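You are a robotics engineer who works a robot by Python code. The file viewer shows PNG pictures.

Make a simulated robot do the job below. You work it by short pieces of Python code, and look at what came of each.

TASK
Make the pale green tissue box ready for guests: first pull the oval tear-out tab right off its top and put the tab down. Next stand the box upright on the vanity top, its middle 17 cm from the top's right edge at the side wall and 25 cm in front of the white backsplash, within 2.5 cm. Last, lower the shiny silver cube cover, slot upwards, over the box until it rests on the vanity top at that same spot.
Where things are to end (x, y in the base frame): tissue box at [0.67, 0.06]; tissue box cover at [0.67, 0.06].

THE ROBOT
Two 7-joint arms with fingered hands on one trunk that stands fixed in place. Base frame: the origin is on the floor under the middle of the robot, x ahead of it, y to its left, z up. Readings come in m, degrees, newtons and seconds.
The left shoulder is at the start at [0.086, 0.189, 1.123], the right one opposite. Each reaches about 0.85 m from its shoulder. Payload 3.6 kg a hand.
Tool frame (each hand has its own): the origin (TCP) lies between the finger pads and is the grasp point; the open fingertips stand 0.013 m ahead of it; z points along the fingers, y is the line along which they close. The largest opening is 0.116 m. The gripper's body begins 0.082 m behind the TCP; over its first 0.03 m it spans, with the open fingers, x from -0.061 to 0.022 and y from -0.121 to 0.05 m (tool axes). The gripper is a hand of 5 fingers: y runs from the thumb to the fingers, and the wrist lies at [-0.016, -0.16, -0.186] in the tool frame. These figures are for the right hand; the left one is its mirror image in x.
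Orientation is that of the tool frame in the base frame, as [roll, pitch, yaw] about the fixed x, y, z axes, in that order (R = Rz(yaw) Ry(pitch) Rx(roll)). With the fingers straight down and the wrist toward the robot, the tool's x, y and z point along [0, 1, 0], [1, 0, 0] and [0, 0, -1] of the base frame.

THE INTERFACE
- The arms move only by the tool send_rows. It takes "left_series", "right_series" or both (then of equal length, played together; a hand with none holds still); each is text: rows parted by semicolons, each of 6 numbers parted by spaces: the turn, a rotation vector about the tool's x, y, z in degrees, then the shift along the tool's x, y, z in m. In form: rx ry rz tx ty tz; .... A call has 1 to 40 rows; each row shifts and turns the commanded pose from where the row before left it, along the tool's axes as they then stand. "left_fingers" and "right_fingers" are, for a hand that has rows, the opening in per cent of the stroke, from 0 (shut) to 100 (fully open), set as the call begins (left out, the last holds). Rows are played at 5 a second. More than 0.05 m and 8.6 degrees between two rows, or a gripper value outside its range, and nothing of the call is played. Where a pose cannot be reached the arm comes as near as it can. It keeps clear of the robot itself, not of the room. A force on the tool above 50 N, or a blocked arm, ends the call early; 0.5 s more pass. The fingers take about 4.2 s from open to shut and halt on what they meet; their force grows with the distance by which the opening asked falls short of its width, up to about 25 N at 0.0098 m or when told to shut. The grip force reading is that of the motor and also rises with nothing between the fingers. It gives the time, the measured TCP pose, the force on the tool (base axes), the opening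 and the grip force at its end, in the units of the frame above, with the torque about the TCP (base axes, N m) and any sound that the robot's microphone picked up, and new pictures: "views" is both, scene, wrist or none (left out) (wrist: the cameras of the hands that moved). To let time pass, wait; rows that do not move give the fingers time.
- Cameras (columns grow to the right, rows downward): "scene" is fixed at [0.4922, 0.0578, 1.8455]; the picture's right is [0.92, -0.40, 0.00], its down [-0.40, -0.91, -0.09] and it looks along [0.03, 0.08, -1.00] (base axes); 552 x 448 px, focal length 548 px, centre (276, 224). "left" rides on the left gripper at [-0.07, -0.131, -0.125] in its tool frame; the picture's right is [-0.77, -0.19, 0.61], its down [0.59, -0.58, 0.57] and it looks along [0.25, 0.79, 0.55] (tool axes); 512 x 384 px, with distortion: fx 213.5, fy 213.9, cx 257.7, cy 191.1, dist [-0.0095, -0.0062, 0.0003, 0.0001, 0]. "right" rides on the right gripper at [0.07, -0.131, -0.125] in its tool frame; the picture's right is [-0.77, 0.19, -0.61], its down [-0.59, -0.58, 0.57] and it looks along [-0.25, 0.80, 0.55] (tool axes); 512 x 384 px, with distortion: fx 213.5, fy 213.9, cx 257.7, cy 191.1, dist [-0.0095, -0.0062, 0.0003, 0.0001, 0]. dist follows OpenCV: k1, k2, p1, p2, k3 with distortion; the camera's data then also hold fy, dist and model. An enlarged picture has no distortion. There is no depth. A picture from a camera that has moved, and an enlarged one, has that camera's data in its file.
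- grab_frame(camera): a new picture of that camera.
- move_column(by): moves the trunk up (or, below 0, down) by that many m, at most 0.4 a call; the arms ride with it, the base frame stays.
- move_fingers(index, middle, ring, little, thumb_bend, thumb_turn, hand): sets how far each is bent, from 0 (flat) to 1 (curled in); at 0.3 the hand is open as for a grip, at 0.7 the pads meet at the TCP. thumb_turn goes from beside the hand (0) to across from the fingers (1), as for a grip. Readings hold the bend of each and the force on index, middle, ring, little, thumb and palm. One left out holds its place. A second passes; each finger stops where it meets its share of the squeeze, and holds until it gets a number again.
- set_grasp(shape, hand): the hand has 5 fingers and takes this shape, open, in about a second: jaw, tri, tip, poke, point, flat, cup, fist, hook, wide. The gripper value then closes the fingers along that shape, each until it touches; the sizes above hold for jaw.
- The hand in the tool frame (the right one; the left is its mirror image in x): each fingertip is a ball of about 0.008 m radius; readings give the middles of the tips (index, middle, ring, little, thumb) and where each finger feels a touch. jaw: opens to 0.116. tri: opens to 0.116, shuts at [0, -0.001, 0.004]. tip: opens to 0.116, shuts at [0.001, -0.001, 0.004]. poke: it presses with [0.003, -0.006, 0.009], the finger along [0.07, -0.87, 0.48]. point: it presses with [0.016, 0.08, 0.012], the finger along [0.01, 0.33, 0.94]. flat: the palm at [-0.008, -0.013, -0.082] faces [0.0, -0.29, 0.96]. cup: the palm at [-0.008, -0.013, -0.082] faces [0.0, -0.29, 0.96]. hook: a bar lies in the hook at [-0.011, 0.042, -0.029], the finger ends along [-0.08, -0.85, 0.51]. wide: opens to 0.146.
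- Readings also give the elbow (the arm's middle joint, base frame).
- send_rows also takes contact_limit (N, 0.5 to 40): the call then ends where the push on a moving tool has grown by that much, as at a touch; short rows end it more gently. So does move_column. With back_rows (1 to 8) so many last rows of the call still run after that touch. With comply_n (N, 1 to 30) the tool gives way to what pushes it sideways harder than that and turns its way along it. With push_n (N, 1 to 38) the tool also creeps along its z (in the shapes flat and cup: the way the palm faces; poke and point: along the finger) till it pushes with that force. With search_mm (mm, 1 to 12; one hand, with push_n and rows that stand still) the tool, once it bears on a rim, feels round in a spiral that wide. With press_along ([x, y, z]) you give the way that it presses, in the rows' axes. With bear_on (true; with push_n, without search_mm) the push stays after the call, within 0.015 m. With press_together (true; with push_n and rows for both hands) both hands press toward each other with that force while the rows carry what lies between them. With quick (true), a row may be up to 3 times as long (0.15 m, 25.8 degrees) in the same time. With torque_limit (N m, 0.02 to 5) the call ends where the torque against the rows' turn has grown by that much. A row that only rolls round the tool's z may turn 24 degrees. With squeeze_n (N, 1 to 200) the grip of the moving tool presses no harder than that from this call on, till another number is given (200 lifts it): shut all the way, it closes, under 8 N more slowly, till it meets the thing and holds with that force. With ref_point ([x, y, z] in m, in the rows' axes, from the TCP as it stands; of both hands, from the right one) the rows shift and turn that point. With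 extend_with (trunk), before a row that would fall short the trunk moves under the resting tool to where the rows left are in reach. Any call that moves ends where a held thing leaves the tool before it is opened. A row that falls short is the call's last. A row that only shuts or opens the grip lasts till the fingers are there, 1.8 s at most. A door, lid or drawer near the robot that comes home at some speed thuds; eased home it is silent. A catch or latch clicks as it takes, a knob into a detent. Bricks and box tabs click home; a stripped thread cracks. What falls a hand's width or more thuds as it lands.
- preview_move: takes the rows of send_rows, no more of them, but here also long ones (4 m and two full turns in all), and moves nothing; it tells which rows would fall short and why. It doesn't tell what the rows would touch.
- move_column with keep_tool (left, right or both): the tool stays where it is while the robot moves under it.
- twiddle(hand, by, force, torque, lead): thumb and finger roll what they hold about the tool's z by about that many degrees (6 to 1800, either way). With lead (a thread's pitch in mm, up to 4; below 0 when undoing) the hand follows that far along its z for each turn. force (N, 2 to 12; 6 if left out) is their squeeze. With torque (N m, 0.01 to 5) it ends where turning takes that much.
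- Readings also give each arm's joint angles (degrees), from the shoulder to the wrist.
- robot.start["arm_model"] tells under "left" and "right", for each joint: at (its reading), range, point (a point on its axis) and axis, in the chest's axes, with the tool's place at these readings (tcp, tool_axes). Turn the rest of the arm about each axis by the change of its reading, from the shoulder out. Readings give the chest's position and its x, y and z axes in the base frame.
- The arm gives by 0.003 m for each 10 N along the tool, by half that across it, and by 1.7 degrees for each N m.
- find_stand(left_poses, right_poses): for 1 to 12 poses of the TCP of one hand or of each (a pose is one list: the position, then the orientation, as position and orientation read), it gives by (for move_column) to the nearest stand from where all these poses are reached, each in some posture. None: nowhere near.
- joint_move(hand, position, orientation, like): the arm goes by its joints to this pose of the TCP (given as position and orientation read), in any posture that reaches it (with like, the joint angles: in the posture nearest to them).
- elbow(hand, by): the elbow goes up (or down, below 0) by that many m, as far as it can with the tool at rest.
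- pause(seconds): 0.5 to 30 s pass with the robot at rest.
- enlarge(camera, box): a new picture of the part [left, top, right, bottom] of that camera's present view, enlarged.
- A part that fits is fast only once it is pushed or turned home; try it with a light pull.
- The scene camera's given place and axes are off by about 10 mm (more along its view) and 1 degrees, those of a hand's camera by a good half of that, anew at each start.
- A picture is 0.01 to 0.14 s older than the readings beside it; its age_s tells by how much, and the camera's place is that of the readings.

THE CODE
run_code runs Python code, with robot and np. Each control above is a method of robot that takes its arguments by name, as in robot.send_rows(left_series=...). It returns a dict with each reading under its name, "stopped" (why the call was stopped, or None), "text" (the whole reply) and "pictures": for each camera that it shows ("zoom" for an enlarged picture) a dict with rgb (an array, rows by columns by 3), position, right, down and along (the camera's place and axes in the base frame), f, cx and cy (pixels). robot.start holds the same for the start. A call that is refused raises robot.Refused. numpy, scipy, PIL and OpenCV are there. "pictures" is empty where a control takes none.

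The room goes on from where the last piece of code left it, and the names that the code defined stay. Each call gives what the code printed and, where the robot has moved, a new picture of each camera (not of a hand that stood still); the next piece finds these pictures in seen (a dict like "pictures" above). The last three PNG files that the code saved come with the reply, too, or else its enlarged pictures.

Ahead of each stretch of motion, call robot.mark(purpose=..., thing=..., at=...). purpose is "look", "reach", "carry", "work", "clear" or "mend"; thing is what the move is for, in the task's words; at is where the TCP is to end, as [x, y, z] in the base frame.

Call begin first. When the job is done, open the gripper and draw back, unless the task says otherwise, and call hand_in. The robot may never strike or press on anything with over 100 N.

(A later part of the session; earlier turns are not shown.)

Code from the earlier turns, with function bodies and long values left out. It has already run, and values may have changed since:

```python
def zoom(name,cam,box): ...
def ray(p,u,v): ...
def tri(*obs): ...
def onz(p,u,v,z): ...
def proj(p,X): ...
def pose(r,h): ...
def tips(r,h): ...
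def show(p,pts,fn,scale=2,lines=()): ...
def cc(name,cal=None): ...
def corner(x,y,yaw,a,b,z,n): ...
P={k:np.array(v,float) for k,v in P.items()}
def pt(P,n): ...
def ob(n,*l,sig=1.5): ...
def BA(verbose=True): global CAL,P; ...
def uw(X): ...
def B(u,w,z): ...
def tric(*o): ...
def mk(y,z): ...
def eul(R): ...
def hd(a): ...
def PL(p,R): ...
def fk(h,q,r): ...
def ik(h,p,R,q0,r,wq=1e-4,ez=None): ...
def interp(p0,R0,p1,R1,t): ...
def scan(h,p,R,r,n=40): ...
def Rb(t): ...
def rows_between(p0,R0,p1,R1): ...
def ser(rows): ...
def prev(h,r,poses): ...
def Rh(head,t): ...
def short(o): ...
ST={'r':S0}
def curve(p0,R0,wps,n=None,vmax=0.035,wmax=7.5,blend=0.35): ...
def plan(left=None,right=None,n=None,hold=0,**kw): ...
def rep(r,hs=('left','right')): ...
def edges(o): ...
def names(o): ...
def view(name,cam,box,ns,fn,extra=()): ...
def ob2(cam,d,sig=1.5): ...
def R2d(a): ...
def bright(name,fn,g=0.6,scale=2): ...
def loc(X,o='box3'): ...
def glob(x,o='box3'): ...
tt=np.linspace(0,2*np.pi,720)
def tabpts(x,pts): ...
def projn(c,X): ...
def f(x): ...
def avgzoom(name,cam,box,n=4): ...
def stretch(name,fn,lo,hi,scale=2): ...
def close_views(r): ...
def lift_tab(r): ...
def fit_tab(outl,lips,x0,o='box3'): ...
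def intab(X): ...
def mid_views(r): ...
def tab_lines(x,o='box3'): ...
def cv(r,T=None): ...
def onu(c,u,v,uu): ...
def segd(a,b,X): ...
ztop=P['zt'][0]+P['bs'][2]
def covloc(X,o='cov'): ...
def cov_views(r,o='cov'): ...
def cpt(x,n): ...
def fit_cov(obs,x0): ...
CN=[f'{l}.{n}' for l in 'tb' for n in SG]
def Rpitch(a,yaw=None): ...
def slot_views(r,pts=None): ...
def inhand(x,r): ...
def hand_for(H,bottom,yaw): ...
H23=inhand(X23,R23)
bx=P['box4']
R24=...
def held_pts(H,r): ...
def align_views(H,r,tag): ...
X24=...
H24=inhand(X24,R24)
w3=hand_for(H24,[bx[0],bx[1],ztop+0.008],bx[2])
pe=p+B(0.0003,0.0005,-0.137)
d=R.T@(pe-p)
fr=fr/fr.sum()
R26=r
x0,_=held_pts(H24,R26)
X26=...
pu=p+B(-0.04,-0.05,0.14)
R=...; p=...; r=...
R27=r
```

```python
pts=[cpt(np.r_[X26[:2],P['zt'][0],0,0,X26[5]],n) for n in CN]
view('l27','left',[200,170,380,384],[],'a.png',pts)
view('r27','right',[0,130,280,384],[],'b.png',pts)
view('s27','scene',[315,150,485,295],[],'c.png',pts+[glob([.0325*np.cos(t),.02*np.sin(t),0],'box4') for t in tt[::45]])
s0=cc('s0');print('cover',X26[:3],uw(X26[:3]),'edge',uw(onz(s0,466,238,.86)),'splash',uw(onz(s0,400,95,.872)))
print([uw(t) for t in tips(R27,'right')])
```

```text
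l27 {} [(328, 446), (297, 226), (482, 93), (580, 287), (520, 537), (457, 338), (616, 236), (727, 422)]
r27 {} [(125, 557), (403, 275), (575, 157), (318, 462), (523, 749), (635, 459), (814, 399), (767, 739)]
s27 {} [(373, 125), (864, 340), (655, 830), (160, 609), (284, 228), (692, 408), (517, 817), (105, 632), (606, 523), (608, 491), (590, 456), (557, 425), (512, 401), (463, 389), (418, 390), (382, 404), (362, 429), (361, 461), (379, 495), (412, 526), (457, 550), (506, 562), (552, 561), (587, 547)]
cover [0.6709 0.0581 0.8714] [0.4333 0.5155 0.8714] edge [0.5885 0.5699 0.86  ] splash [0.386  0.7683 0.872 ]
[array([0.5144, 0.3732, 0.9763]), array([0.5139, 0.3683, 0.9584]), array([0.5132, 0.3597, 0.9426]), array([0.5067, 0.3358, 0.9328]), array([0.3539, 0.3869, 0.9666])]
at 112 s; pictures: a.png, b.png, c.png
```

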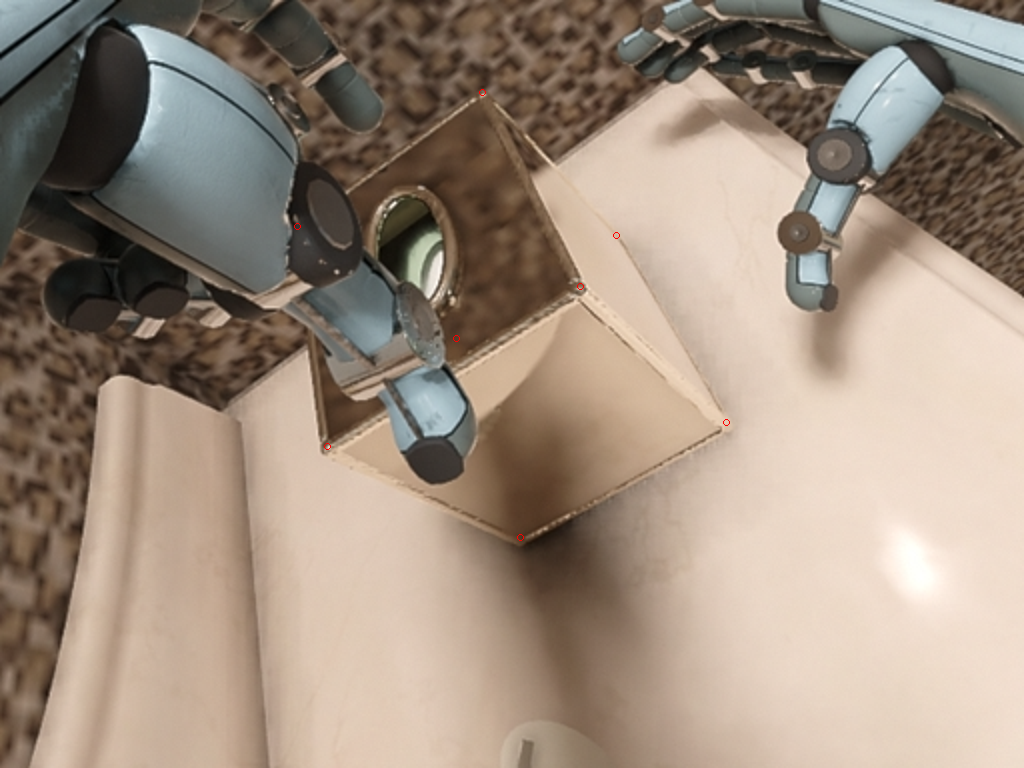

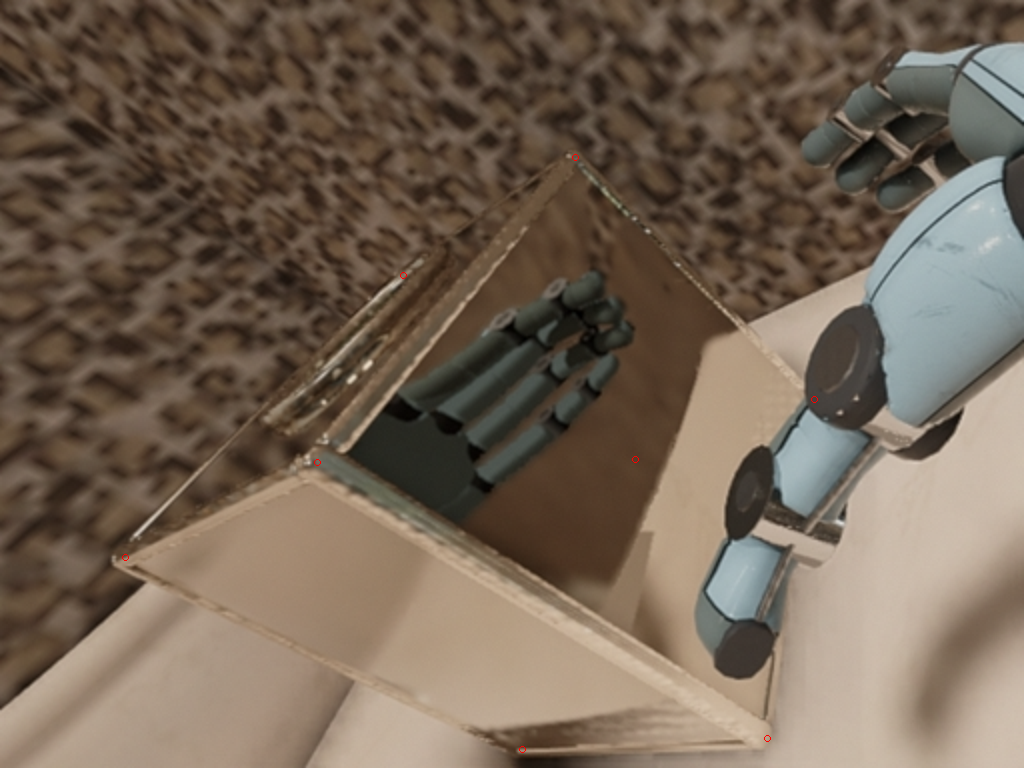

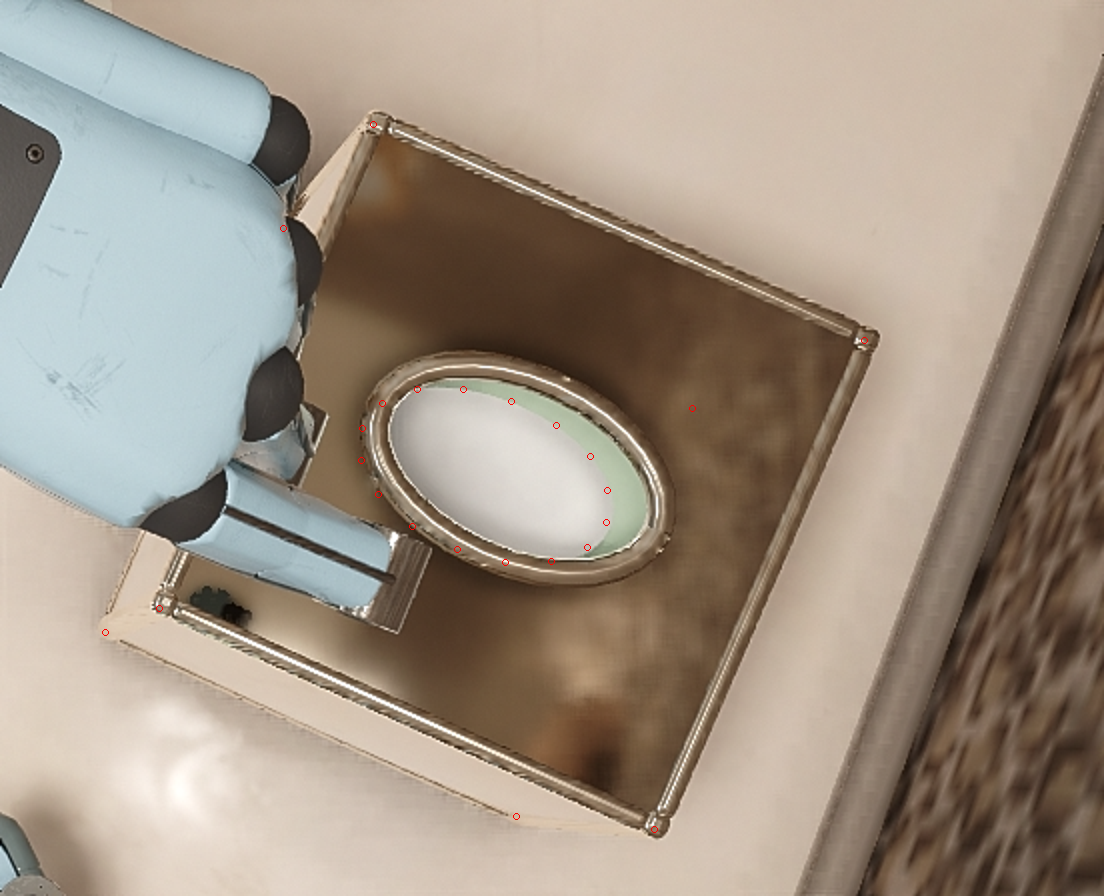

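Request:
hand_in()

```text
Handed in.
```

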